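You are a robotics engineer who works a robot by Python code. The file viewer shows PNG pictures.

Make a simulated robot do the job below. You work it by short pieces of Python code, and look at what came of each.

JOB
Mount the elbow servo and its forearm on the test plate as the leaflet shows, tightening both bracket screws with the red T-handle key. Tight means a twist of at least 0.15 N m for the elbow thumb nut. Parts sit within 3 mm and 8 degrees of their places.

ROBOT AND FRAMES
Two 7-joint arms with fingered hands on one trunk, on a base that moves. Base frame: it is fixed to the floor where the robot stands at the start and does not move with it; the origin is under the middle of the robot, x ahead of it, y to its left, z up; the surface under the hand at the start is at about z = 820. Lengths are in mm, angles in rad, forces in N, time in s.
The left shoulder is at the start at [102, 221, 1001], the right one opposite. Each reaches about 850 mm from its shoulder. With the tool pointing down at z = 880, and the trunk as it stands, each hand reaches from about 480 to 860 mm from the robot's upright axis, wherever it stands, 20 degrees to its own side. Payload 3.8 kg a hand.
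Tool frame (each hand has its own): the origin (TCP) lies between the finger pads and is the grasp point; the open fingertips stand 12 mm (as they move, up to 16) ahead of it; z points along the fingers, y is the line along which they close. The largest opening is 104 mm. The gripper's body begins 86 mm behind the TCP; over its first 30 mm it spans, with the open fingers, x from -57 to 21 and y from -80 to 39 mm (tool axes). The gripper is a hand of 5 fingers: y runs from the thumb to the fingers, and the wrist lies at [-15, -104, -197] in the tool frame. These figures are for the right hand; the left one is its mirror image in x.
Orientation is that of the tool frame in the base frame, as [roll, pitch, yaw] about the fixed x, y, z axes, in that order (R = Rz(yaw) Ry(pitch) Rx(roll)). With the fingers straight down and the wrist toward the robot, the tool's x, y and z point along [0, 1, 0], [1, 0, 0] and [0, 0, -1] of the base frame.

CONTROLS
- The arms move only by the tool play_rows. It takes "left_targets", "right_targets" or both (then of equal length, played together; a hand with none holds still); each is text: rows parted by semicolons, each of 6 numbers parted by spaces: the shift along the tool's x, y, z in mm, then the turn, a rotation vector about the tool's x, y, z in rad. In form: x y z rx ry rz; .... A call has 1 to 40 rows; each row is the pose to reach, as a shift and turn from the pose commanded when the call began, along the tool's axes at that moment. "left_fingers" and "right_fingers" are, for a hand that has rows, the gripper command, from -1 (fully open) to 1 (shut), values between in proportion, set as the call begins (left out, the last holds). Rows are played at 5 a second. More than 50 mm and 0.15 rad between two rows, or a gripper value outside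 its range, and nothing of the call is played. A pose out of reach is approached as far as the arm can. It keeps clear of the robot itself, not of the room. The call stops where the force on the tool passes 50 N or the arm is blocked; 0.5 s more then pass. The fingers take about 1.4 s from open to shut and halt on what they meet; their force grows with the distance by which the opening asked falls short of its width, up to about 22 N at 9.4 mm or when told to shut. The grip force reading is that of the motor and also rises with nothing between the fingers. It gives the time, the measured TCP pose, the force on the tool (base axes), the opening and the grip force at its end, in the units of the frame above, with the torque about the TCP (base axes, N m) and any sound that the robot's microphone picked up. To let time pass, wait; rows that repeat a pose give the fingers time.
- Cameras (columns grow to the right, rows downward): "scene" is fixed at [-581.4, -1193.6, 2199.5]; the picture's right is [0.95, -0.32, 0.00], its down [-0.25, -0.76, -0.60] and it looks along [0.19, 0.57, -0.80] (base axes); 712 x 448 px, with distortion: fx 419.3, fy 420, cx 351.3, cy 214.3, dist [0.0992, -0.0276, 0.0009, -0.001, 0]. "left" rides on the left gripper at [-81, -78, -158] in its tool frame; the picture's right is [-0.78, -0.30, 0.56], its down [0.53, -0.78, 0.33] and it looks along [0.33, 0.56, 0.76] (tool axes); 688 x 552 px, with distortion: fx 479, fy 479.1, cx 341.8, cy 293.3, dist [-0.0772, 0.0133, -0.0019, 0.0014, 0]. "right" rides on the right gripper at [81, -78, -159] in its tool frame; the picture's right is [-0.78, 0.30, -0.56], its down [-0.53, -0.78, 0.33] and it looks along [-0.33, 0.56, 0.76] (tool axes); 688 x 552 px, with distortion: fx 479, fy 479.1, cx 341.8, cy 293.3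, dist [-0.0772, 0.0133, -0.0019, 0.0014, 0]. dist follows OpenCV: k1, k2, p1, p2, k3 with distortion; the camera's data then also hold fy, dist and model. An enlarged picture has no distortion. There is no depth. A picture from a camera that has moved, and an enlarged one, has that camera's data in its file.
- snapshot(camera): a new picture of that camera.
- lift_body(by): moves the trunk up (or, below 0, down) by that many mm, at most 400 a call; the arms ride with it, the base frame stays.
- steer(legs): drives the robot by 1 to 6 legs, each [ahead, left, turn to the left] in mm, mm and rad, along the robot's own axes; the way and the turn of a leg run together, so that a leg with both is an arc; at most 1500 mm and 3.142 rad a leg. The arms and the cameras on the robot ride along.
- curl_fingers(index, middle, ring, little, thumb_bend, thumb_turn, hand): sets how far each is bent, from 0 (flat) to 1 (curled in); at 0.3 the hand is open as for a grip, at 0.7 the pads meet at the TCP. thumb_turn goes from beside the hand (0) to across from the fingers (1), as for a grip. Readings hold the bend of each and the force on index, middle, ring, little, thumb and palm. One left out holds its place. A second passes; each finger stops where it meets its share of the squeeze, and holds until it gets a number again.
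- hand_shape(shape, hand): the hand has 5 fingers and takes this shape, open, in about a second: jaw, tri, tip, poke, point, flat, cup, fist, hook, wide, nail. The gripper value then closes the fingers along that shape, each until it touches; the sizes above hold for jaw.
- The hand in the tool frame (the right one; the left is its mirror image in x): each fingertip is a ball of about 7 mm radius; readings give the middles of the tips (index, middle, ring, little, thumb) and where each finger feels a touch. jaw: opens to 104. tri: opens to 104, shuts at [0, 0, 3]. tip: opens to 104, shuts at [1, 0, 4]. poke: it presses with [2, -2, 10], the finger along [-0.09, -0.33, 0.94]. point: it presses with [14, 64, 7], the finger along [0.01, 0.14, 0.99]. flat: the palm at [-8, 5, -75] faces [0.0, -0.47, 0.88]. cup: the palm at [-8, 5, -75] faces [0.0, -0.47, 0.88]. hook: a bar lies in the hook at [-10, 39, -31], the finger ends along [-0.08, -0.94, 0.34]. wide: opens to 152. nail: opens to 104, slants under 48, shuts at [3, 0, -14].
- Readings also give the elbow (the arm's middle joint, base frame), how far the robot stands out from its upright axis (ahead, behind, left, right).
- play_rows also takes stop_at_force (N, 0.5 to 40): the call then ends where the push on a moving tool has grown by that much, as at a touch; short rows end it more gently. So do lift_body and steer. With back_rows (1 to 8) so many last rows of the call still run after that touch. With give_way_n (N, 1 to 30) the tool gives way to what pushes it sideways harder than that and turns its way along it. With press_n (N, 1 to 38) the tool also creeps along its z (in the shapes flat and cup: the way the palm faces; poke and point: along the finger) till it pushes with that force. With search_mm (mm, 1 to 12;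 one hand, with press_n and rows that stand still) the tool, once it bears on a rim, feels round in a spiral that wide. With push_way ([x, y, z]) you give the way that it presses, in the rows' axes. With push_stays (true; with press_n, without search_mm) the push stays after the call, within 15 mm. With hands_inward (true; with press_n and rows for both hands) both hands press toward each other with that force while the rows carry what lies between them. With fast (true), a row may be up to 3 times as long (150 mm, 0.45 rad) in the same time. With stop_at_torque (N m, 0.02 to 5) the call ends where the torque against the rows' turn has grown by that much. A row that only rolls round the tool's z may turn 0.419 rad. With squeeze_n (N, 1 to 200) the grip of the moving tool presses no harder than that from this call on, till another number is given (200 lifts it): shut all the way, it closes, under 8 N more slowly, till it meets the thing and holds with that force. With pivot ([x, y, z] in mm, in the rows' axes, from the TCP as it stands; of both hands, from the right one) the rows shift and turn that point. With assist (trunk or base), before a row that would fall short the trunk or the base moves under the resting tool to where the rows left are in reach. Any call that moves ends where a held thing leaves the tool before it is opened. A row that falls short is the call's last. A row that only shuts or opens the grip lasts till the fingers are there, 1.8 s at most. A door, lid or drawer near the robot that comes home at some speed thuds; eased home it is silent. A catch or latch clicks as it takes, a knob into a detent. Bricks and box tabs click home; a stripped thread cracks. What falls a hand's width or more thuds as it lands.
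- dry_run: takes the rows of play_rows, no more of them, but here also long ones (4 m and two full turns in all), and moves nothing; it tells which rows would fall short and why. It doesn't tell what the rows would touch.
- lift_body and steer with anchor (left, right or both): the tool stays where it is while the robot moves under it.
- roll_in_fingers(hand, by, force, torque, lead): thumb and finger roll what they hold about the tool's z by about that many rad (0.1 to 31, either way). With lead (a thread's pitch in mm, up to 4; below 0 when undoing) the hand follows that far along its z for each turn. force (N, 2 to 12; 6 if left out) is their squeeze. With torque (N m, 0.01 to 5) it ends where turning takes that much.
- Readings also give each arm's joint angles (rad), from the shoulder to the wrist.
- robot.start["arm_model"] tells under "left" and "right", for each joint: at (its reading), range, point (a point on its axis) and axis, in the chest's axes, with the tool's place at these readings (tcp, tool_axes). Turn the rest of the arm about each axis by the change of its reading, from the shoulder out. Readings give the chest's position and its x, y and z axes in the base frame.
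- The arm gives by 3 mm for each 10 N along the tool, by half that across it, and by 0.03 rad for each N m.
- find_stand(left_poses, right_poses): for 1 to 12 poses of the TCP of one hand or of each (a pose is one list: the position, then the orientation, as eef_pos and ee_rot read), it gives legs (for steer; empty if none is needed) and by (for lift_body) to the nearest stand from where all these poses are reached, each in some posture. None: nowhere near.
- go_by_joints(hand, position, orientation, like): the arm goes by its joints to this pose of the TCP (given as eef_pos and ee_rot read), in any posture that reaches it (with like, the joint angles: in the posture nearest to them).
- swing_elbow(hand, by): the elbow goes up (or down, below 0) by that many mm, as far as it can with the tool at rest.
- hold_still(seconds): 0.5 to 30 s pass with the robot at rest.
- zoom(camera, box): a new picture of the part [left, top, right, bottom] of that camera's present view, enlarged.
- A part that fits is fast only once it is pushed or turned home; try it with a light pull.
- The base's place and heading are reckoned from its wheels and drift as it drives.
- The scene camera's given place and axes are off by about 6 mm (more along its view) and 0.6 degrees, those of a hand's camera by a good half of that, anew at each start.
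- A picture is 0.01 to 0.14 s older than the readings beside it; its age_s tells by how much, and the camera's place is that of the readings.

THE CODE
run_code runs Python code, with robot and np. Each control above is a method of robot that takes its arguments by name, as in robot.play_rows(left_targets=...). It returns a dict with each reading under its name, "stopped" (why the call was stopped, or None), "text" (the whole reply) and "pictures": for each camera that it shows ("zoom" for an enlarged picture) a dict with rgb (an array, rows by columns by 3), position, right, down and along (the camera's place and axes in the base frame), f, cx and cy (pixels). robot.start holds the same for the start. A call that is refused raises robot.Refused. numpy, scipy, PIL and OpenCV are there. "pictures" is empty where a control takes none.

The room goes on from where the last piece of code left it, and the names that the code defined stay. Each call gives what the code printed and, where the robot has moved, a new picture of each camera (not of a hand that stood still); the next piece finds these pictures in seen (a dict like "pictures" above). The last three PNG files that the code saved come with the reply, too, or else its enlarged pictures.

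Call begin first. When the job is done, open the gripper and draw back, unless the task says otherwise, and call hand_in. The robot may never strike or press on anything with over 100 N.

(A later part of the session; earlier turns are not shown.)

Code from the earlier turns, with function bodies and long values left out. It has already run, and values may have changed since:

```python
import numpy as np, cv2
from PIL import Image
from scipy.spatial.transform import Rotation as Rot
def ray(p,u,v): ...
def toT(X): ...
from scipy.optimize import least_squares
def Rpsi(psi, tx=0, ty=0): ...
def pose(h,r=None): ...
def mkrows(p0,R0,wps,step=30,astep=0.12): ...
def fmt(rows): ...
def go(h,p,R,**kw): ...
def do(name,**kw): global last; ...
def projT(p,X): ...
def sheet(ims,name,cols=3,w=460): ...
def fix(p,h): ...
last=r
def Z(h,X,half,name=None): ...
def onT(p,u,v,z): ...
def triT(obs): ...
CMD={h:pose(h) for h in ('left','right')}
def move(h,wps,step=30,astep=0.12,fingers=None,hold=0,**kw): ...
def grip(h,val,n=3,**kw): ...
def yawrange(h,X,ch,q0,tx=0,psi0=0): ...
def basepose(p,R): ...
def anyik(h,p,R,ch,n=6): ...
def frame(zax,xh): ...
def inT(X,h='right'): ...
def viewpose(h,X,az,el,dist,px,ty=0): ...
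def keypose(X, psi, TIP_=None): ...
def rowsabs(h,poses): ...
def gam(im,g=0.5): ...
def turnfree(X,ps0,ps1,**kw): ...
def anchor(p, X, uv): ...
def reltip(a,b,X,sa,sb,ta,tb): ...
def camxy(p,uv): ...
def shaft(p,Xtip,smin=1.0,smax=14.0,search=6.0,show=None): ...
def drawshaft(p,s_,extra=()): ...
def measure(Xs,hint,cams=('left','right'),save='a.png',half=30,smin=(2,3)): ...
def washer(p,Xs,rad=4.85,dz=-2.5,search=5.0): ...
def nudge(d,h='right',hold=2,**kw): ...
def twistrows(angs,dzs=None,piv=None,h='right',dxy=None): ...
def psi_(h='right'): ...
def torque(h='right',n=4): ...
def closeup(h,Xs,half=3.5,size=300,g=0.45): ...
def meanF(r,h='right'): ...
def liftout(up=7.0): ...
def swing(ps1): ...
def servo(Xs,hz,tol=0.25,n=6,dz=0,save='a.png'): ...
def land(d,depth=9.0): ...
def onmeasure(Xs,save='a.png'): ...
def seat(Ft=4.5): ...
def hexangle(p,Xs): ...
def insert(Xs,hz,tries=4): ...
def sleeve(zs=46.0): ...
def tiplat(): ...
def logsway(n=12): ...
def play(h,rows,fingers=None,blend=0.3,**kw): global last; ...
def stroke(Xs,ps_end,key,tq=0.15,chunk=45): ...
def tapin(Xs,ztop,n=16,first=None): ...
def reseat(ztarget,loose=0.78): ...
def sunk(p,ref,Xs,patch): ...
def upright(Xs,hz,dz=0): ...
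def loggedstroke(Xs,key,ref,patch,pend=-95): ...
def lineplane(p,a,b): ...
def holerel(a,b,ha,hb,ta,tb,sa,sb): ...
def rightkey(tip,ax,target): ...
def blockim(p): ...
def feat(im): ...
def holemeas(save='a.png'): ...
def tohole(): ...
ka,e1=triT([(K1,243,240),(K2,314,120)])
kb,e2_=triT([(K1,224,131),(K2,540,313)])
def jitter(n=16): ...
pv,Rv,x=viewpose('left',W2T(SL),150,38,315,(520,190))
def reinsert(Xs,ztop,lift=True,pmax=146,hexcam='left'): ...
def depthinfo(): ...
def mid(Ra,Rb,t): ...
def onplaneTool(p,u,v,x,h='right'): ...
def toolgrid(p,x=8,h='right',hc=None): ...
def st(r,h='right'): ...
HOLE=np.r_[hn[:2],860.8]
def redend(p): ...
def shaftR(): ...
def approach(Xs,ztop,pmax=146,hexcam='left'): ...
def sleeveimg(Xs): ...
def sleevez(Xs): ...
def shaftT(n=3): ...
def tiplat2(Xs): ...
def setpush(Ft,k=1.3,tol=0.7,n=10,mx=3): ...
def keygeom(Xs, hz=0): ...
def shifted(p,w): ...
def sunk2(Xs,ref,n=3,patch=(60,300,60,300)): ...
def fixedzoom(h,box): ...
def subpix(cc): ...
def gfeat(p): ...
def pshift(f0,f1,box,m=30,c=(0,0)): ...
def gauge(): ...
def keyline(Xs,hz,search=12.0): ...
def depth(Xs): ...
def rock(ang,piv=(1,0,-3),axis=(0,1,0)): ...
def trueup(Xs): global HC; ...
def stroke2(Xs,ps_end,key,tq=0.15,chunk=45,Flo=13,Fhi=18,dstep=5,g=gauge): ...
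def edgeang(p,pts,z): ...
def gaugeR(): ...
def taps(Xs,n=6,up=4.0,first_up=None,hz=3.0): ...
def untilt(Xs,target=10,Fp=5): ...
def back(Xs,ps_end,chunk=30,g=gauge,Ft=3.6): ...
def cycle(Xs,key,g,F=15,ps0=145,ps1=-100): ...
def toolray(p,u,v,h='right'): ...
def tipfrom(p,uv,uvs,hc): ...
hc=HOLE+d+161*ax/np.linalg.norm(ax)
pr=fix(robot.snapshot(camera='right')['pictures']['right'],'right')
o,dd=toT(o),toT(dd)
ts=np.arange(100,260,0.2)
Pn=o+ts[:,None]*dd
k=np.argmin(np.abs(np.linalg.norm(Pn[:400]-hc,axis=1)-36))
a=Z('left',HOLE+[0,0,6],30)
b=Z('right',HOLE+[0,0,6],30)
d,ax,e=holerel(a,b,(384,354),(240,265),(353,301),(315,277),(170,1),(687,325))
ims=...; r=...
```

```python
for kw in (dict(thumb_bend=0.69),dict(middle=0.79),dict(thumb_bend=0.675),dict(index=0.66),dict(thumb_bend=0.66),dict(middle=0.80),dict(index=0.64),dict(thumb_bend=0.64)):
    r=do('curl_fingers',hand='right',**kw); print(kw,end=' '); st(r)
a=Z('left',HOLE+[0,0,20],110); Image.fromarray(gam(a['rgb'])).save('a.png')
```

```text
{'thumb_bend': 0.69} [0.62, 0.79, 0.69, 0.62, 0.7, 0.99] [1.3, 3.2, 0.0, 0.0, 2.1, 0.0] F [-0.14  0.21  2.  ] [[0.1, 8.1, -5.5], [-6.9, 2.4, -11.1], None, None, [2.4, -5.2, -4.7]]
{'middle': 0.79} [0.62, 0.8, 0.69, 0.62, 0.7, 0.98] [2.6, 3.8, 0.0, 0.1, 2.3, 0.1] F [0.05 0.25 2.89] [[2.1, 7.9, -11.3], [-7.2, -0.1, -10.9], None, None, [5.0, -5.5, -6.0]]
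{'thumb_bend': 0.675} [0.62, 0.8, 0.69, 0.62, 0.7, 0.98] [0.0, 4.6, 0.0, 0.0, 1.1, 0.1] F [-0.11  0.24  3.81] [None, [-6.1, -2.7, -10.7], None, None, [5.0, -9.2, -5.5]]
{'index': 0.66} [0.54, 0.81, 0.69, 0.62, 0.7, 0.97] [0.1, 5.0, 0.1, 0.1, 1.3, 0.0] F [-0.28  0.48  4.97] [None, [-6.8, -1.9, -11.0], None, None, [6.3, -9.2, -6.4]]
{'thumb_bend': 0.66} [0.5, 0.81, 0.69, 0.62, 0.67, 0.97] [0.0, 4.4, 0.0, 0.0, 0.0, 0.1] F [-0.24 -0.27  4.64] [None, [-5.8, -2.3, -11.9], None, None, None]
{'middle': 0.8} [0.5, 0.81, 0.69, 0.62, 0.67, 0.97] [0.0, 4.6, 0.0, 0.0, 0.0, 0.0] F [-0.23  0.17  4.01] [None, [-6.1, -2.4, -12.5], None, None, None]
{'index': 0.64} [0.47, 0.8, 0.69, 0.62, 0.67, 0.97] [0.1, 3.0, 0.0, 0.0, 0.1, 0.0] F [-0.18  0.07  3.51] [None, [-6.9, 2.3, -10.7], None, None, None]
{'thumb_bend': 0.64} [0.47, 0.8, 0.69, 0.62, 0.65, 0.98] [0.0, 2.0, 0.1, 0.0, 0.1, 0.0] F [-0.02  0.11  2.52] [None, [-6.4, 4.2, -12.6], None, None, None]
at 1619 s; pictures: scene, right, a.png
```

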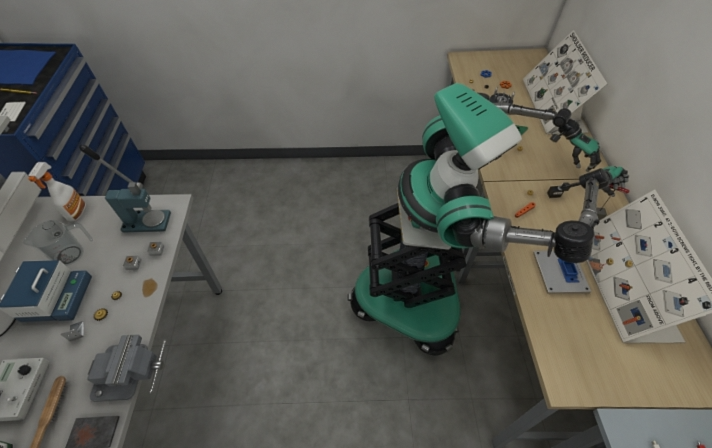

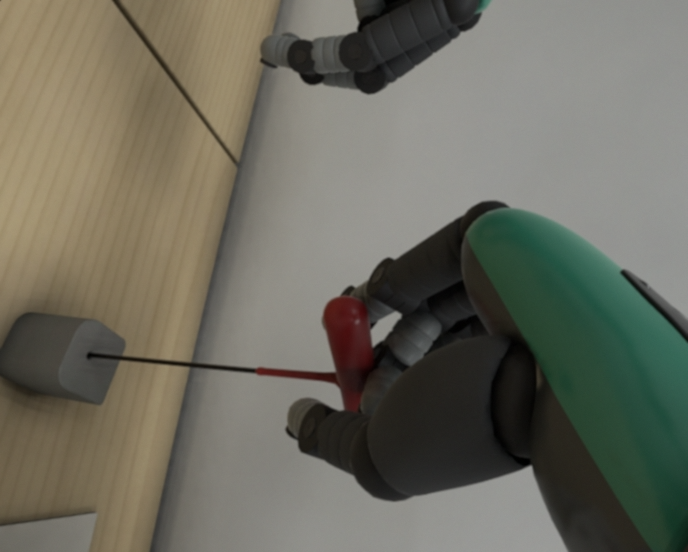

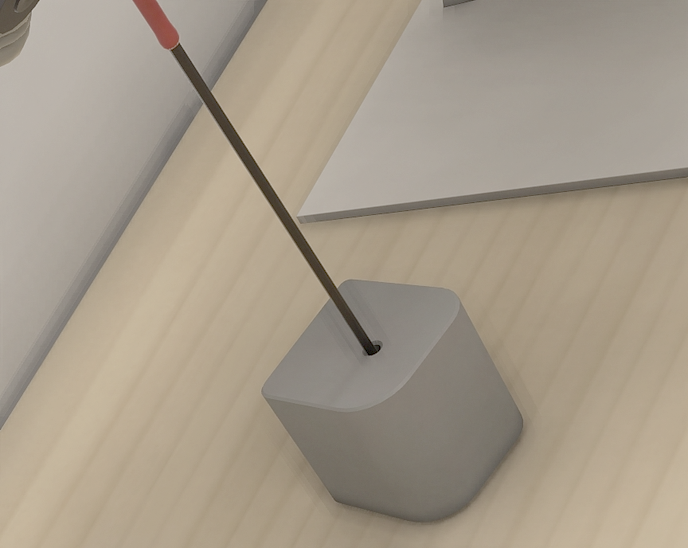

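```python
r=nudge([0,0,6],step=2,hold=1); st(r)
r=do('curl_fingers',hand='right',thumb_bend=0.45,ring=0.5,little=0.5,index=0.45); st(r)
r=nudge([-10,0,45],step=6,hold=2); st(r)
r=do('hand_shape',hand='right',shape='jaw'); r=grip('right',0.3,n=3)
r=go('right',np.array([690,-330,1090.]),Rpsi(65,0,-15),hold=2)
a=Z('left',HOLE+[0,0,55],190); b=Z('right',HOLE+[0,0,90],200); Image.fromarray(gam(a['rgb'])).save('a.png'); Image.fromarray(gam(b['rgb'])).save('b.png')
```

```text
[0.47, 0.8, 0.69, 0.62, 0.65, 0.98] [0.1, 0.1, 0.0, 0.0, 0.0, 0.1] F [-0.09  0.29  0.7 ] None
[0.4, 0.8, 0.5, 0.5, 0.5, 0.98] [0.0, 0.1, 0.0, 0.1, 0.1, 0.0] F [0.14 0.23 0.2 ] None
[0.44, 0.8, 0.5, 0.5, 0.49, 0.98] [0.1, 0.1, 0.0, 0.0, 0.0, 0.0] F [ 0.19 -0.32  0.47] None
short by 2.1 mm 0.5 deg
at 1628 s; pictures: scene, right, a.png, b.png
```

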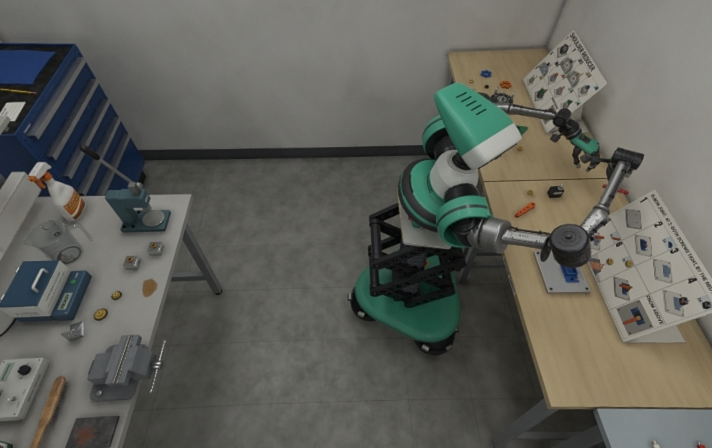

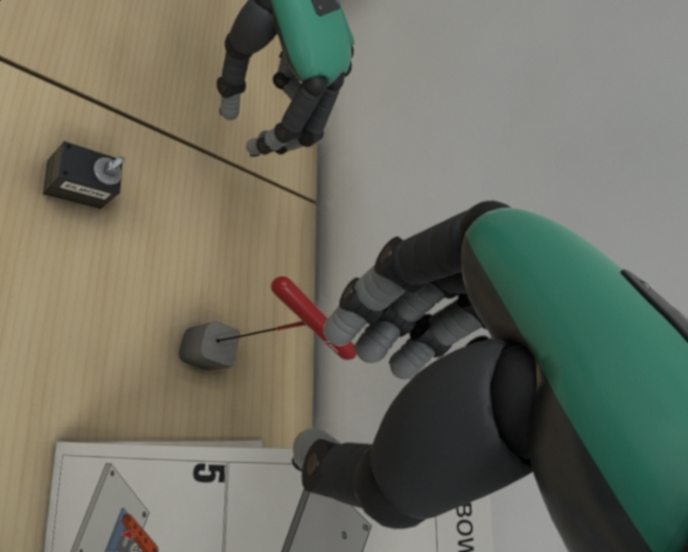

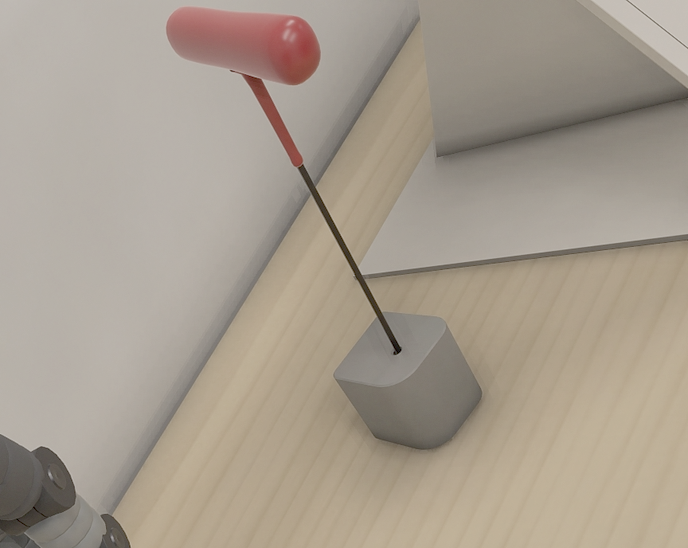

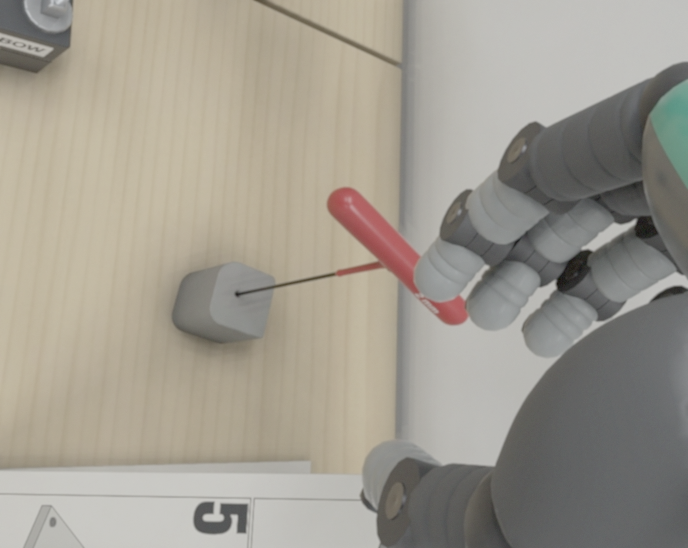

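```python
e1,r1=triT([(a,287,51),(b,345,205)]); e2,r2=triT([(a,192,34),(b,452,308)]); print(e1,e2,r1,r2,np.degrees(np.arctan2(*(e2-e1)[[1,0]])))
for n in ('ka','kb','kc','ks','kh'): print(n,globals()[n])
print(np.degrees(np.arctan2(*(kb-ka)[[1,0]])))
```

```text
[ 744.45 -255.03  988.01] [ 804.1  -288.3   989.86] [0.64, 0.64] [0.67, 0.67] -29.15161011878612
ka [ 759.87 -244.33  989.22]
kb [ 815.85 -287.8   991.44]
kc [ 787.86 -266.06  990.33]
ks [ 786.78 -267.59  946.57]
kh [ 784.73 -270.77  860.88]
-37.82568824713629
at 1628 s; pictures: none, as the robot has not moved
```

```python
SV=np.array([654,-155,860.])
p_,R_,x=viewpose('left',SV,140,40,330,(520,190)); print(p_,x)
r=go('left',p_+[0,0,15],R_,hold=1)
r=do('hand_shape',hand='right',shape='tri'); r=grip('right',0.0,n=2)
r=move('right',[(np.array([660,-260,1060.]),Rpsi(80,0,-5)),(np.array([654,-165,960.]),Rpsi(94))],hold=2); print(last['right_fingertips'])
a=Z('left',SV+[0,0,-8],65); b=Z('right',SV+[0,0,-8],65); Image.fromarray(gam(a['rgb'])).save('a.png'); Image.fromarray(gam(b['rgb'])).save('b.png')
```

```text
[602.48   5.85 939.85] [-35.21 -15.54]
short by 2.8 mm 0.4 deg
[[9.7, 32.9, 3.8], [-8.8, 32.6, 4.0], [-25.8, -7.4, -54.5], [-36.0, -9.0, -60.5], [0.0, -34.1, 3.1]]
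at 1634 s; pictures: scene, right, left, a.png, b.png
```

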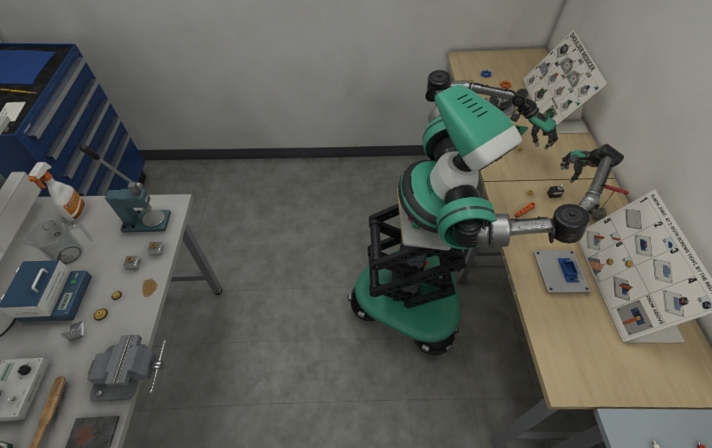

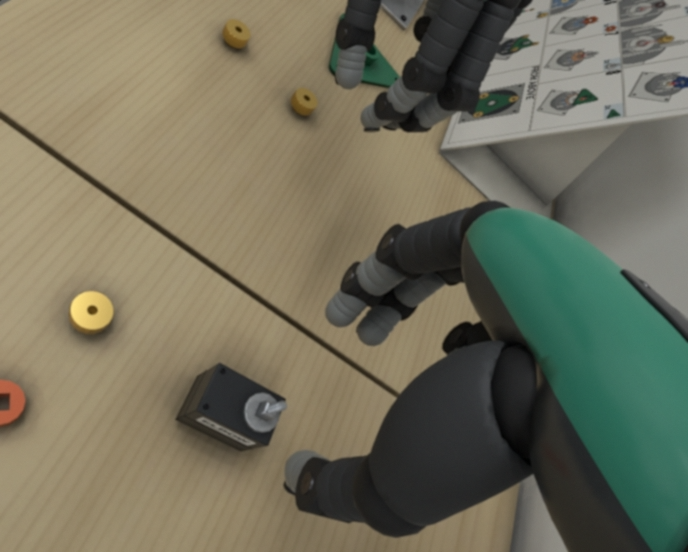

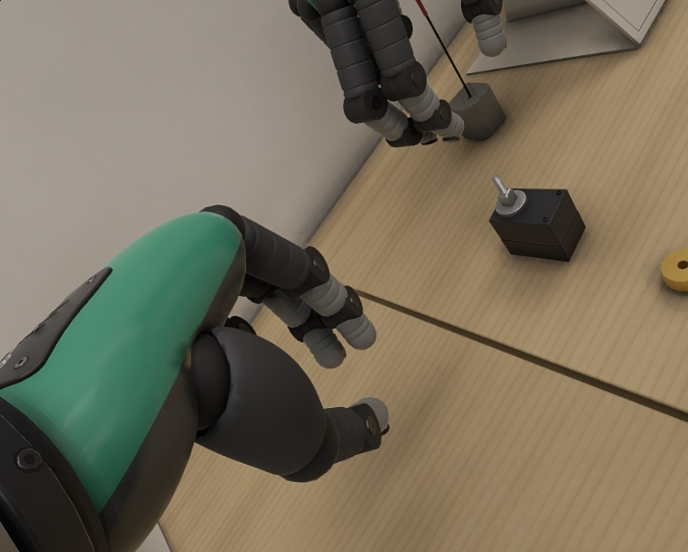

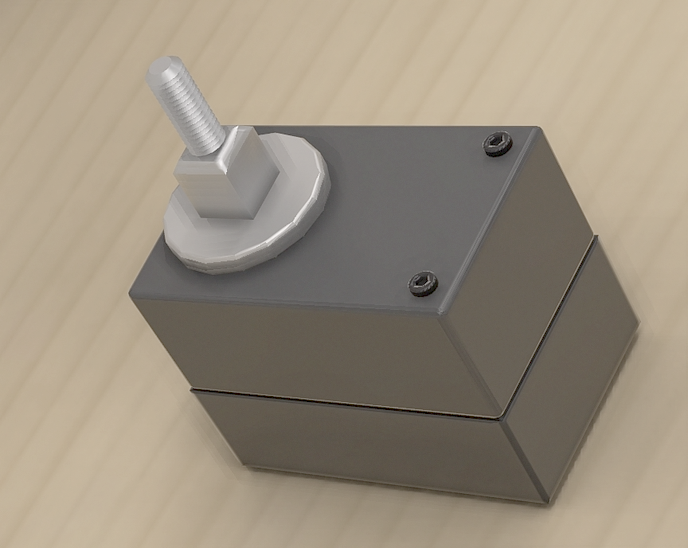

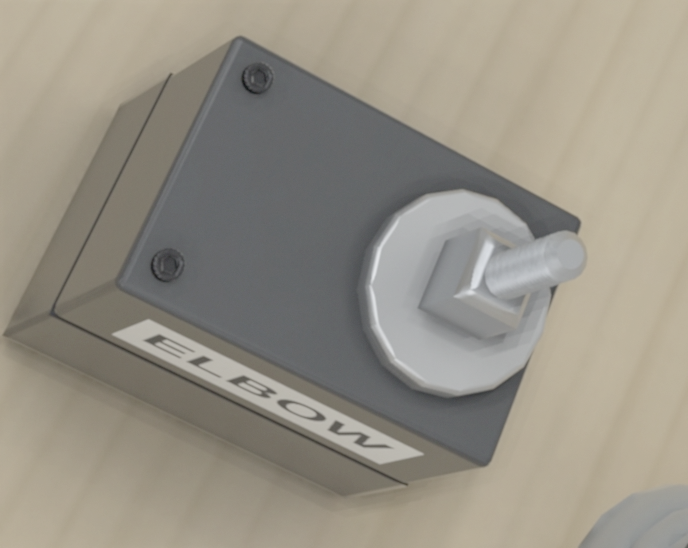

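```python
pts={'c-+':((439,315),(239,37)),'c--':((540,126),(118,285)),'c++':((129,295),(581,220)),'s-+':((424,282),(258,77)),'s--':((498,143),(167,264)),'shaft':((165,68),(568,256)),'b--':((640,322),(4,333)),'q-+':((227,172),(485,230)),'q--':((252,128),(457,293))}
Q={}
for k,(ua,ub) in pts.items():
    Q[k],e=triT([(a,*ua),(b,*ub)]); print(k,Q[k],e)
zt=np.mean([Q[k][2] for k in ('c-+','c--','c++')]); cs=np.array([onT(b,*uv,zt) for uv in ((118,285),(239,37),(581,220),(488,466))]); print(cs,cs.mean(0))
ang=np.degrees(np.arctan2(*((cs[2]+cs[3]-cs[0]-cs[1])[[1,0]]))); print(ang,np.linalg.norm(cs[2]-cs[1]),np.linalg.norm(cs[1]-cs[0]))
cl=np.array([onT(a,*uv,zt) for uv in ((540,126),(439,315),(129,295))]); print(cl,np.degrees(np.arctan2(*((cl[2]-cl[1])[[1,0]]))))
```

```text
c-+ [ 627.82 -143.9   863.77] [0.37, 0.37]
c-- [ 630.06 -172.84  864.12] [0.21, 0.21]
c++ [ 672.12 -140.02  863.87] [0.27, 0.27]
s-+ [ 631.3  -147.2   865.34] [0.17, 0.17]
s-- [ 633.08 -168.87  865.3 ] [0.25, 0.25]
shaft [ 661.85 -155.68  892.05] [0.14, 0.14]
b-- [ 629.64 -172.81  824.88] [0.08, 0.08]
q-+ [ 657.89 -152.19  876.62] [0.04, 0.04]
q-- [ 658.34 -159.42  876.61] [0.14, 0.14]
[[ 629.91 -172.9   863.92]
 [ 627.46 -144.17  863.92]
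 [ 671.85 -140.2   863.92]
 [ 674.38 -169.07  863.92]] [ 650.9  -156.58  863.92]
5.015143385848022 44.563208005451564 28.83381233866248
[[ 630.44 -172.95  863.92]
 [ 628.12 -143.72  863.92]
 [ 672.4  -139.96  863.92]] 4.857151045893409
at 1634 s; pictures: none, as the robot has not moved
```

```python
SVc=np.array([652.9,-155.9,860.]); Rs_=Rpsi(95)
r=go('right',SVc+[0,0,42]-Rs_@[1.5,0,0],Rs_,step=15,hold=3)
b2=Z('right',SVc+[0,0,-3],65); Image.fromarray(gam(b2['rgb'])).save('b.png')
```

```text
at 1636 s; pictures: scene, right, b.png
```

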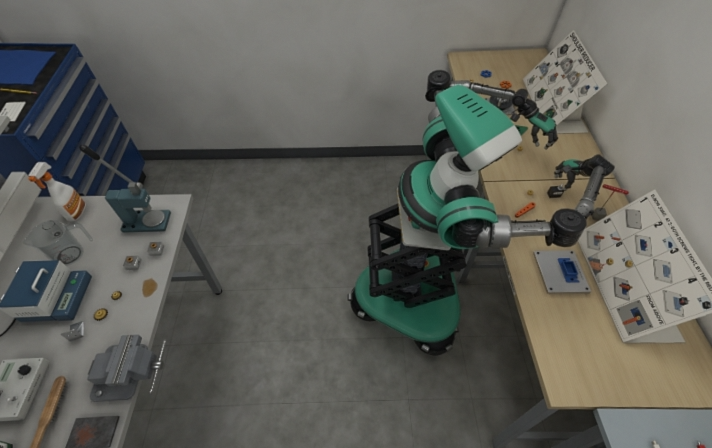

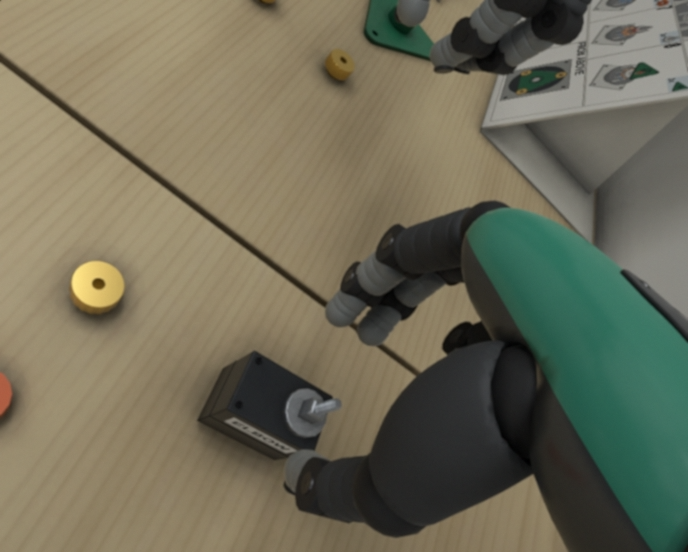

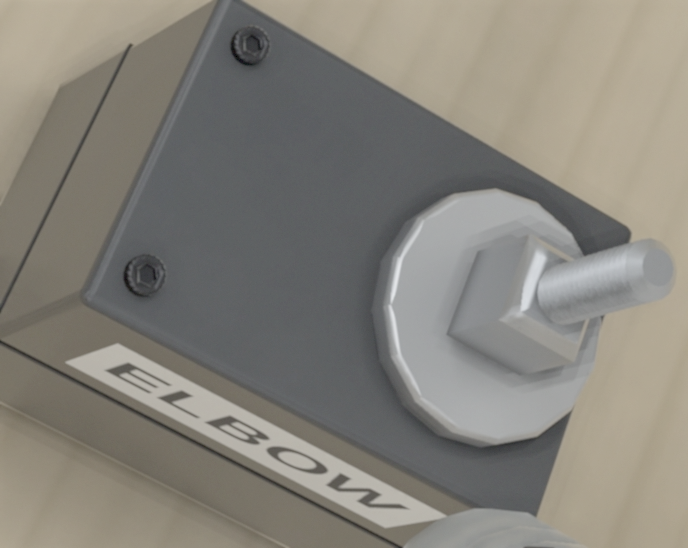

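```python
for k,u1,u2 in (('s-+',(258,77),(251,45)),('s--',(167,264),(146,274)),('c--',(118,285),(84,300)),('c++',(581,220),(632,231))):
    print(k,triT([(b,*u1),(b2,*u2)]))
for z in (860,862,864):
    c=np.array([onT(b2,*uv,z) for uv in ((84,300),(632,231))]); print(z,c.mean(0),np.linalg.norm(c[1]-c[0]))
print(pose('right')[0],CMD['right'][0])
```

```text
s-+ (array([ 629.5 , -151.84,  875.86]), [0.75, 0.75])
s-- (array([ 628.83, -175.5 ,  885.32]), [0.61, 0.61])
c-- (array([ 626.04, -179.2 ,  884.42]), [0.61, 0.61])
c++ (array([ 667.88, -145.44,  875.42]), [0.58, 0.58])
860 [ 654.13 -155.02  860.  ] 54.378622387399325
862 [ 653.4  -155.84  862.  ] 53.82391278547271
864 [ 652.66 -156.66  864.  ] 53.26920318354621
[ 653.95 -155.57  901.4 ] [ 654.26 -155.71  901.82]
at 1636 s; pictures: none, as the robot has not moved
```

```python
SVc=np.array([653.5,-155.7,861.5])
r=go('right',SVc+[0,0,-6]-Rs_@[1.5,0,0],Rs_,step=6,hold=2,stop_at_force=3); print(pose('right')[0],meanF(r))
ims=[gam(Z('left',SV+[0,0,0],80)['rgb'])]
for v in (0.25,0.36,0.44,0.52,0.58):
    r=grip('right',v,n=3); print(v,r['right_grip_width'],end=' '); st(r)
ims.append(gam(Z('left',SV+[0,0,0],80)['rgb'])); sheet(ims,'a.png',2,688)
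```

```text
[ 655.78 -155.73  856.5 ] [ 0.29 -0.35 -0.23]
0.25 39.1 [0.55, 0.56, 0.95, 0.96, 0.54, 1.0] [0.0, 0.0, 0.0, 0.0, 0.0, 0.1] F [-0.12  0.15  0.17] None
0.36 30.3 [0.57, 0.57, 0.95, 0.96, 0.58, 1.0] [0.0, 0.1, 0.1, 0.1, 0.0, 0.0] F [ 0.01 -0.09  0.28] None
0.44 27.3 [0.58, 0.58, 0.95, 0.96, 0.59, 1.0] [0.2, 0.2, 0.1, 0.0, 0.0, 0.0] F [-0.02  0.19 -0.15] None
0.52 25.8 [0.59, 0.6, 0.98, 0.99, 0.6, 1.0] [2.0, 1.4, 0.0, 0.0, 3.4, 0.0] F [0.18 0.27 0.04] [[8.6, 13.8, 5.1], [-9.7, 15.0, 3.3], None, None, [0.0, -15.0, 2.7]]
0.58 25.8 [0.6, 0.6, 1.0, 1.0, 0.6, 1.0] [4.8, 3.8, 0.0, 0.0, 8.7, 0.0] F [ 0.05 -0.24 -0.03] [[8.9, 14.7, 4.1], [-9.0, 14.4, 4.1], None, None, [-0.5, -15.3, 2.8]]
at 1644 s; pictures: scene, right, a.png
```

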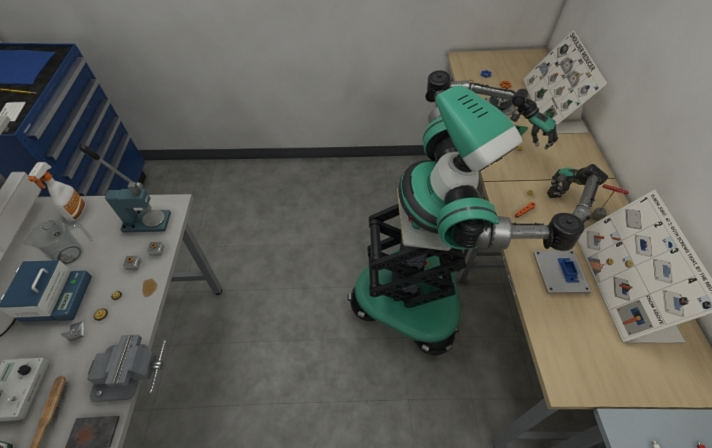

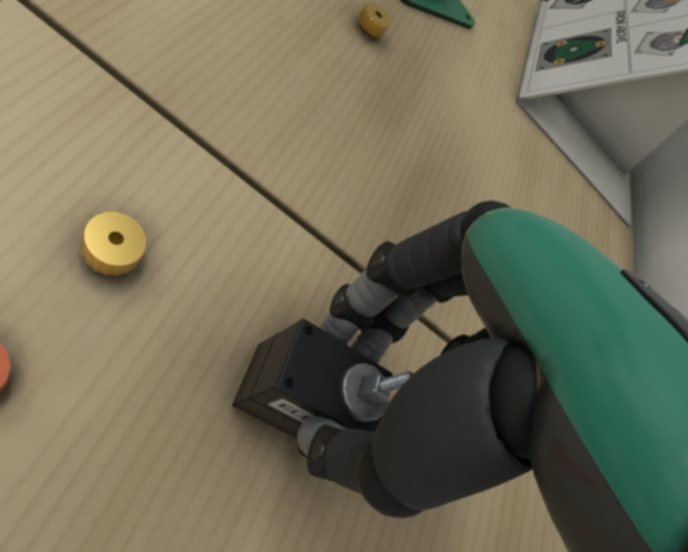

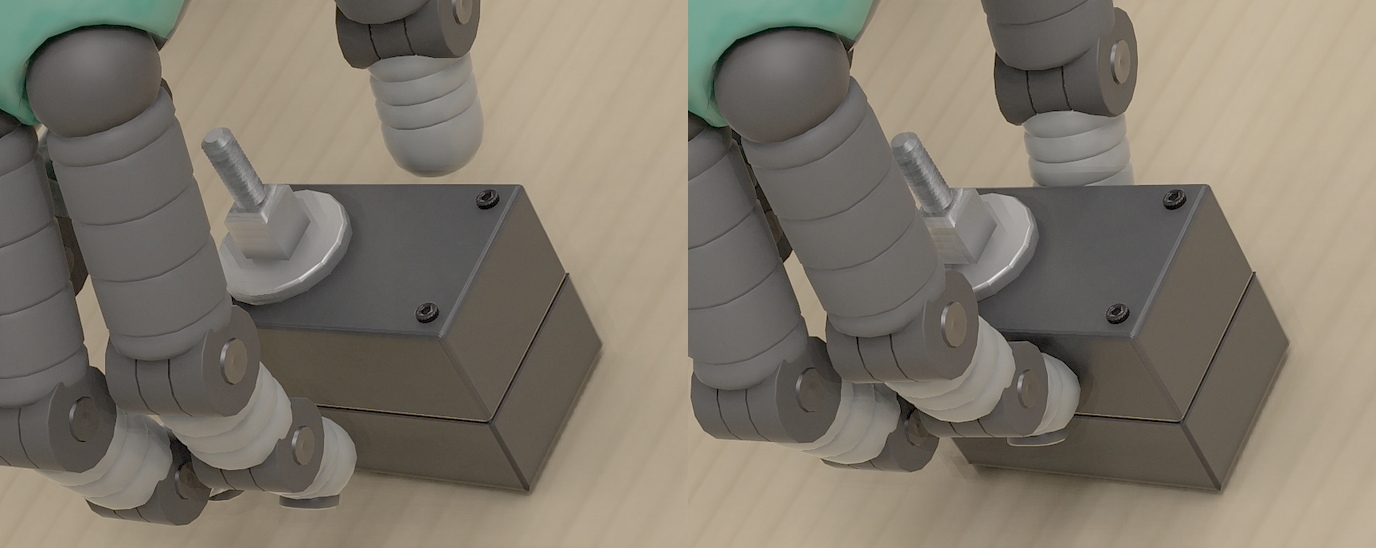

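```python
r=grip('right',0.63,n=3); st(r); ZG=CMD['right'][0][2]; print(ZG,pose('right')[0])
SG0=fixedzoom('right',[215,300,395,444])
r=nudge([0,0,12],step=3,hold=3); st(r)
r=nudge([0,0,60],step=10,hold=3); st(r)
SG1=fixedzoom('right',[215,300,395,444]); sheet([gam(SG0['rgb']),gam(SG1['rgb'])],'a.png',2,688)
```

```text
[0.6, 0.6, 1.0, 1.0, 0.61, 1.0] [6.7, 5.5, 0.0, 0.0, 12.3, 0.1] F [ 0.15  0.23 -0.07] [[8.7, 15.3, 4.0], [-9.6, 14.8, 3.7], None, None, [0.1, -14.0, 2.9]]
856.4367058999999 [ 655.94 -155.58  856.4 ]
[0.6, 0.6, 1.0, 1.0, 0.61, 1.0] [6.7, 5.5, 0.0, 0.1, 12.3, 0.1] F [ 0.31 -0.15 -1.1 ] [[8.6, 15.3, 4.0], [-9.2, 15.1, 4.2], None, None, [-0.2, -15.3, 2.7]]
[0.61, 0.6, 1.0, 1.0, 0.61, 1.0] [7.3, 6.8, 0.0, 0.0, 13.9, 0.0] F [-0.19 -0.08 -0.57] [[9.0, 15.0, 3.8], [-9.5, 14.0, 4.0], None, None, [0.0, -15.5, 3.0]]
at 1648 s; pictures: scene, right, a.png
```

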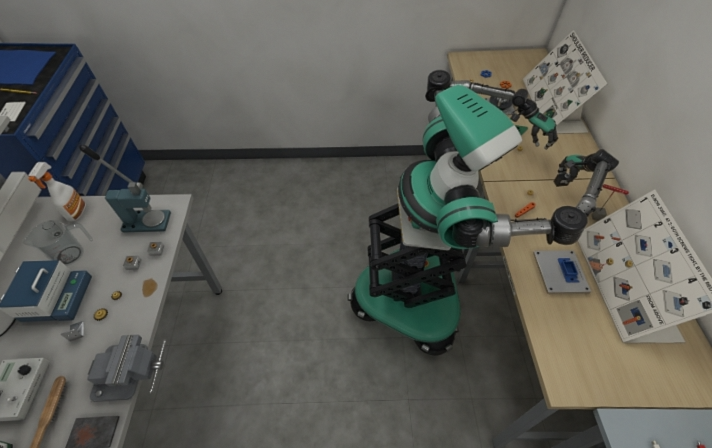

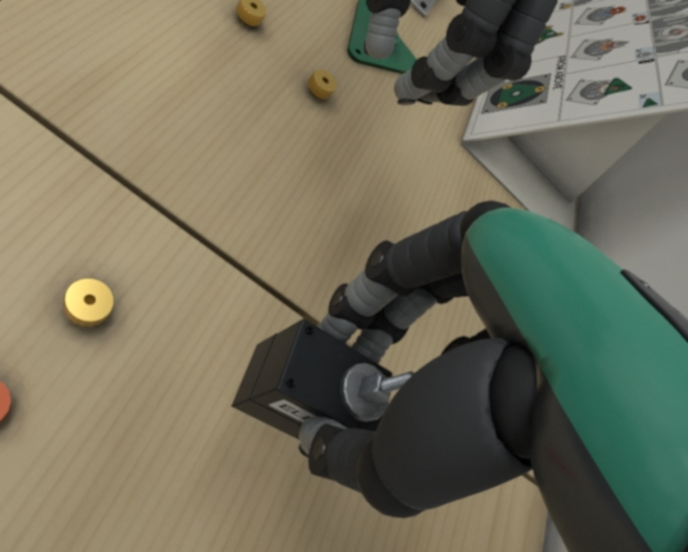

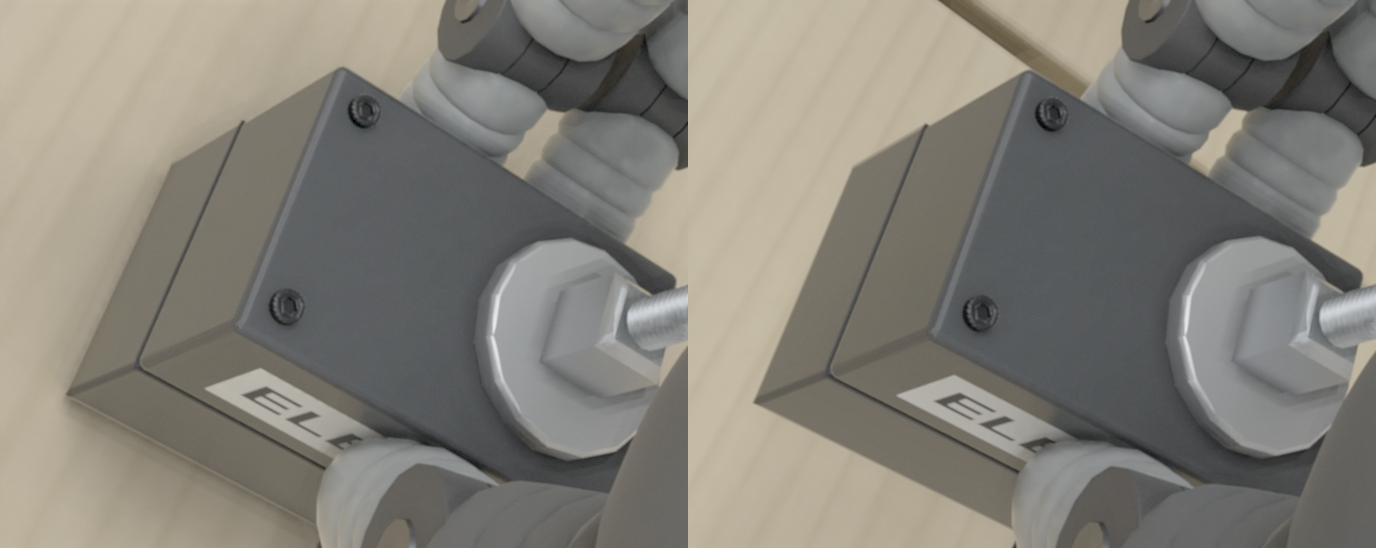

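```python
PK=np.array([591.7,-521.8,856.5]); Rp=Rpsi(1)
r=move('right',[(np.array([620,-250,945.]),Rpsi(75)),(np.array([595,-380,945.]),Rpsi(40)),(np.array([591,-523,925.]),Rp)],step=20,astep=0.1,hold=2); st(r); print(toT(last['right_elbow']))
for az,el,dist in ((175,28,310),(178,33,310),(170,25,300)):
    p_,R_,x=viewpose('left',PK,az,el,dist,(520,190)); t=robot.dry_run(left_targets=fmt(mkrows(*CMD['left'],[(np.array([560,-200,980.]),mid(CMD['left'][1],R_,0.5)),(np.array([500,-350,930.]),R_),(p_,R_)],30,0.12)))['text']; print(p_,x,t[:330])
```

```text
[0.6, 0.6, 1.0, 1.0, 0.6, 1.0] [5.9, 5.1, 0.1, 0.0, 11.1, 0.0] F [ 0.31  0.03 -1.07] [[9.1, 15.2, 3.7], [-10.0, 14.6, 4.5], None, None, [-0.3, -15.3, 3.3]]
[ 269.07 -786.88 1114.9 ]
[ 462.28 -419.44  897.09] [ -0.84 -27.58] left hand would fall short: row 6, 7, 8, 9, 10, 11, 12, 13, 14, 15, 16, 17 (row 6: joint 4 at its end (1 is at the shoulder); short by 9.0 mm and 0.017 rad; the last pose is in reach with the trunk moved by 100.0 mm; with assist the robot looks for a place from which the rows are in reach)
left fingertips at the last pose, as no
[ 460.78 -426.7   908.38] [  2.38 -22.57] left hand would fall short: row 7, 8, 9, 10, 11, 12, 13, 14, 15, 16, 17 (row 7: joint 4 at its end (1 is at the shoulder); short by 26.0 mm and 0.035 rad; the last pose is in reach with the trunk moved by 50.0 mm; with assist the robot looks for a place from which the rows are in reach)
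left fingertips at the last pose, as now b
[ 478.89 -409.7   885.94] [ -5.95 -30.59] left hand would fall short: row 6, 7, 8, 9, 10, 11, 12, 13, 14, 15, 16, 17 (row 6: joint 4 at its end (1 is at the shoulder); short by 14.0 mm and 0.017 rad; the last pose is in reach with the trunk moved by 50.0 mm; with assist the robot looks for a place from which the rows are in reach)
left fingertips at the last pose, as no
at 1653 s; pictures: scene, right
```

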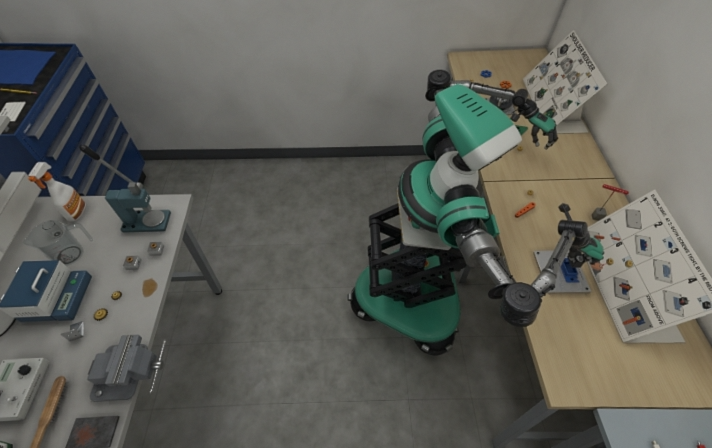

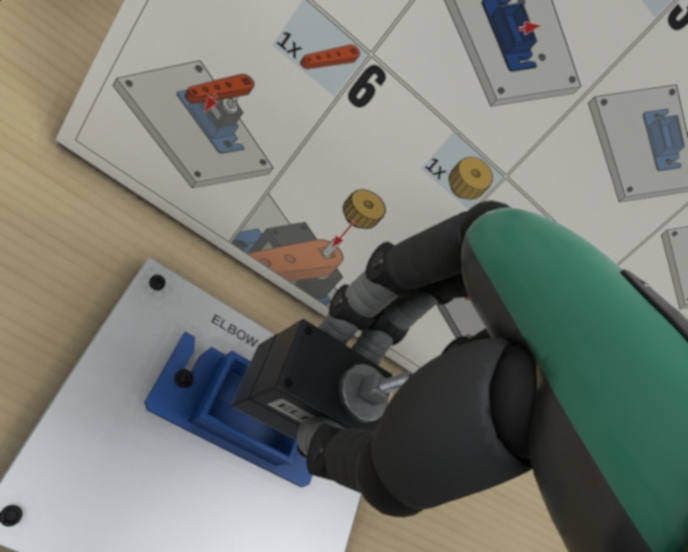

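```python
pv3,Rv3,x=viewpose('left',PK+[0,-20,-10],166,34,320,(520,190)); print(pv3,x); R0=CMD['left'][1]
wps=[(np.array([640,-150,980.]),mid(R0,Rv,0.3)),(np.array([600,-260,950.]),mid(R0,Rv,0.7)),(np.array([530,-340,910.]),Rv),(pv3,Rv3)]
t=robot.dry_run(left_targets=fmt(mkrows(*CMD['left'],wps,30,0.12)))['text']; print(t[:400])
```

```text
[ 476.18 -419.81  906.18] [ -9.57 -21.56]
every row is in reach
left fingertips at the last pose, as now bent (base frame): [[342.0, -559.0, 906.0], [351.0, -543.0, 908.0], [317.0, -509.0, 954.0], [320.0, -497.0, 959.0], [316.0, -536.0, 895.0]]
at 1653 s; pictures: scene
```

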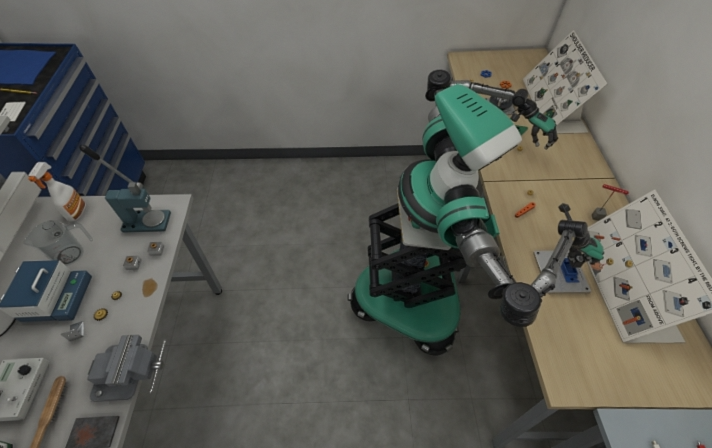

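```python
def handgap(pl_,Rl_,pts):
    # distance of points to the left hand's bounding box
    lo,hi=np.array([-24,-68,-150.]),np.array([58,45,11.]); out=[]
    for X in pts:
        q=Rl_.T@(X-pl_); out.append(round(float(np.linalg.norm(q-np.clip(q,lo,hi))),0))
    return out
camR=np.array([591,-523,872.])+Rp@[81,-78,-159]; print(camR,handgap(pv3,Rv3,[camR,np.array([591,-523,872.])+Rp@[0,-80,-110]]))
pv3,Rv3,x=viewpose('left',PK+[0,-20,-10],166,30,325,(520,190)); print(pv3,handgap(pv3,Rv3,[camR]))
wps=[(np.array([640,-150,980.]),mid(R0,Rv,0.3)),(np.array([590,-260,940.]),mid(R0,Rv,0.7)),(np.array([515,-335,900.]),Rv),(pv3,Rv3)]
t=robot.dry_run(left_targets=fmt(mkrows(*CMD['left'],wps,30,0.12)))['text']; print(t[:400])
```

```text
[ 511.6  -443.37 1031.  ] [37.0, 80.0]
[ 468.59 -417.73  899.15] [54.0]
left hand would fall short: row 19 (row 19: the arm would meet the robot's body; short by 7.0 mm and 0.017 rad; the last pose is in reach with the trunk moved by 50.0 mm; with assist the robot looks for a place from which the rows are in reach)
left fingertips at the last pose, as now bent (base frame): [[335.0, -555.0, 900.0], [344.0, -539.0, 902.0], [308.0, -503.0, 945.0], [310.0, -491.0, 950.0]
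at 1653 s; pictures: scene
```

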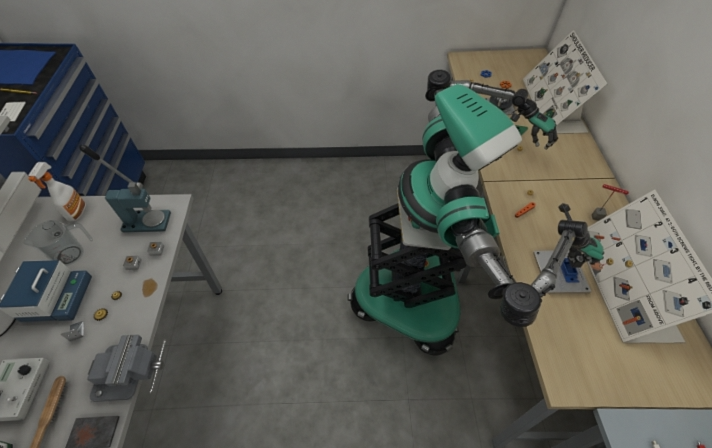

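```python
pv3,Rv3,x=viewpose('left',PK+[0,0,0],98,27,345,(520,190)); print(pv3,x,handgap(pv3,Rv3,[camR,camR+[0,0,50],np.array([745,-255,990.])]))
wps=[(np.array([620,-150,960.]),mid(R0,Rv3,0.5)),(pv3+[0,60,10],Rv3),(pv3,Rv3)]
t=robot.dry_run(left_targets=fmt(mkrows(*CMD['left'],wps,30,0.12)))['text']; print(t[:400])
if t.startswith('every'):
    r=move('left',wps,hold=2)
    r=do('curl_fingers',hand='right',thumb_bend=0.68); st(r)
    r=go('right',np.array([591.2,-523,900.]),Rp,step=6,hold=3); st(r)
    a=Z('left',PK+[0,10,15],65); b=Z('right',PK+[0,8,8],60); Image.fromarray(gam(a['rgb'])).save('a.png'); Image.fromarray(gam(b['rgb'])).save('b.png')
```

```text
[ 657.94 -341.16  910.68] [-77.88 -28.58] [159.0, 171.0, 45.0]
every row is in reach
left fingertips at the last pose, as now bent (base frame): [[517.0, -538.0, 913.0], [535.0, -540.0, 914.0], [555.0, -491.0, 955.0], [566.0, -489.0, 960.0], [528.0, -508.0, 898.0]]
[0.62, 0.62, 1.0, 1.0, 0.68, 1.0] [4.3, 3.7, 0.0, 0.0, 8.2, 0.1] F [ 0.17  0.09 -0.85] [[8.2, 13.2, 3.4], [-9.2, 12.9, 3.9], None, None, [-1.1, -17.8, 5.3]]
[0.62, 0.62, 1.0, 1.0, 0.68, 1.0] [4.5, 3.7, 0.0, 0.0, 8.2, 0.0] F [-0.17 -0.15 -1.07] [[7.6, 13.2, 4.0], [-9.7, 14.6, 4.4], None, None, [-0.4, -17.5, 4.8]]
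at 1659 s; pictures: scene, right, left, a.png, b.png
```

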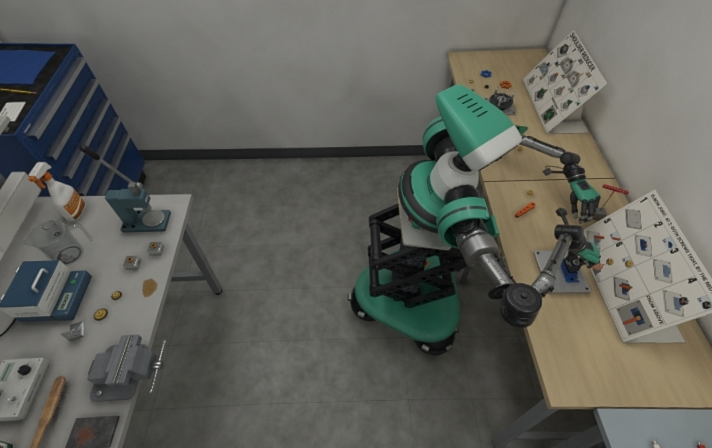

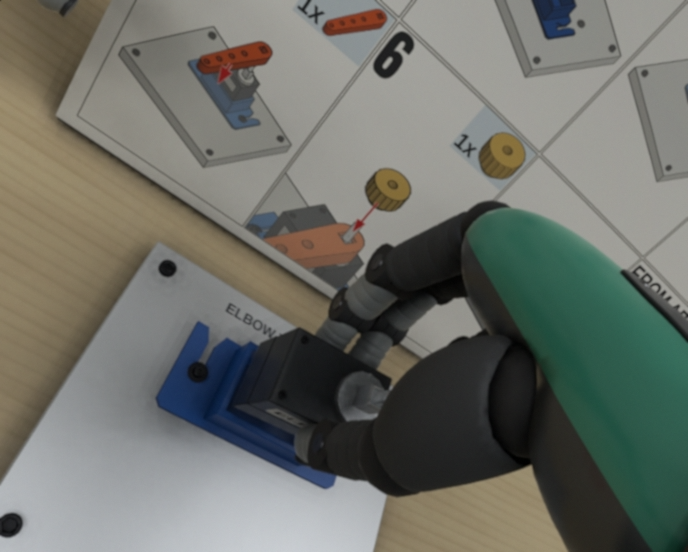

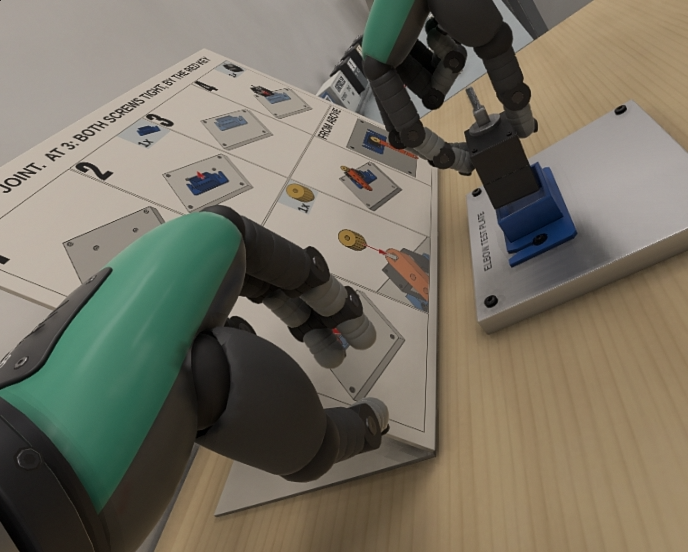

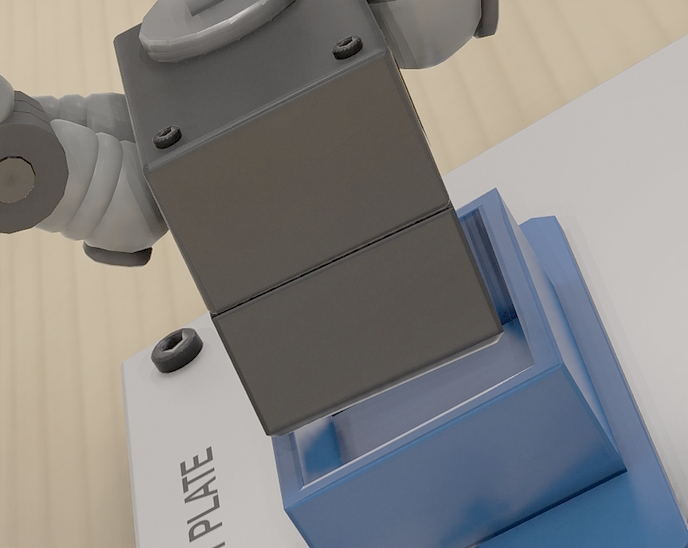

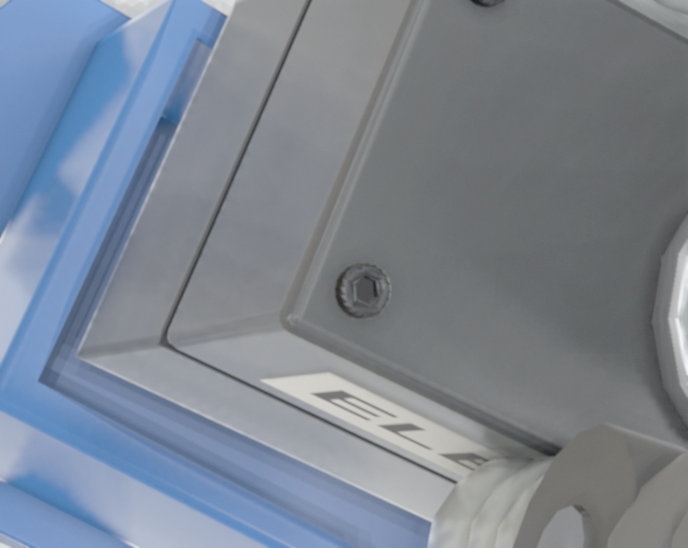

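```python
Qp=Rot.from_euler('z',1,degrees=True).as_matrix(); C0=PK+Qp@[-15.2,23.2,0]
A=anchor(a,C0,(534,365)); B=anchor(b,C0,(39,380))
pk=[onT(A,*uv,C0[2])-C0 for uv in ((303,487),(481,206),(285,507),(564,364))]; print(np.array(pk)); print(onT(B,198,38,C0[2])-C0)
def fitservo(obs,x0=None,dims=(29.4,45.2,40.0),free=False):
    def pts(x):
        W,L,H=x[6:9] if free else dims
        M={'t+':(W/2,L/2,H),'t-':(-W/2,L/2,H),'b+':(W/2,L/2,0),'b-':(-W/2,L/2,0),'tf+':(W/2,-L/2,H),'tf-':(-W/2,-L/2,H),'bf-':(-W/2,-L/2,0),'s+':(W/2-3.7,L/2-3.6,H+1.4),'s-':(-W/2+3.7,L/2-3.6,H+1.4)}
        R=Rot.from_rotvec(x[3:6]).as_matrix(); return {k:x[:3]+R@np.array(v) for k,v in M.items()}
    def f(x):
        P=pts(x); return np.concatenate([projT(p,P[k])[0]-uv for p,k,uv in obs])
    s=least_squares(f,np.r_[PK+[0,0,5],0,0,0.017,dims] if free else np.r_[PK+[0,0,5],0,0,0.017]); return s.x,np.abs(s.fun).max()
obs=[(A,'t+',(146,169)),(A,'t-',(388,45)),(A,'b+',(269,435)),(A,'b-',(502,333)),(A,'tf+',(113,40)),(A,'s+',(167,135)),(A,'s-',(347,46)),(B,'t-',(285,321)),(B,'b-',(79,357)),(B,'s-',(364,290))]
x,e=fitservo(obs,free=True); print(x[:3]-PK,np.degrees(x[3:6]),x[6:],e)
```

```text
[[ 30.58   0.54  -0.  ]
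 [  0.09 -46.78  -0.  ]
 [ 33.29   3.05  -0.  ]
 [ -3.21   3.21  -0.  ]]
[30.43  0.41 -0.  ]
[1.36 1.44 8.18] [-1.08 -7.11  3.49] [29.28 44.19 40.23] 3.9937534350594888
at 1659 s; pictures: none, as the robot has not moved
```

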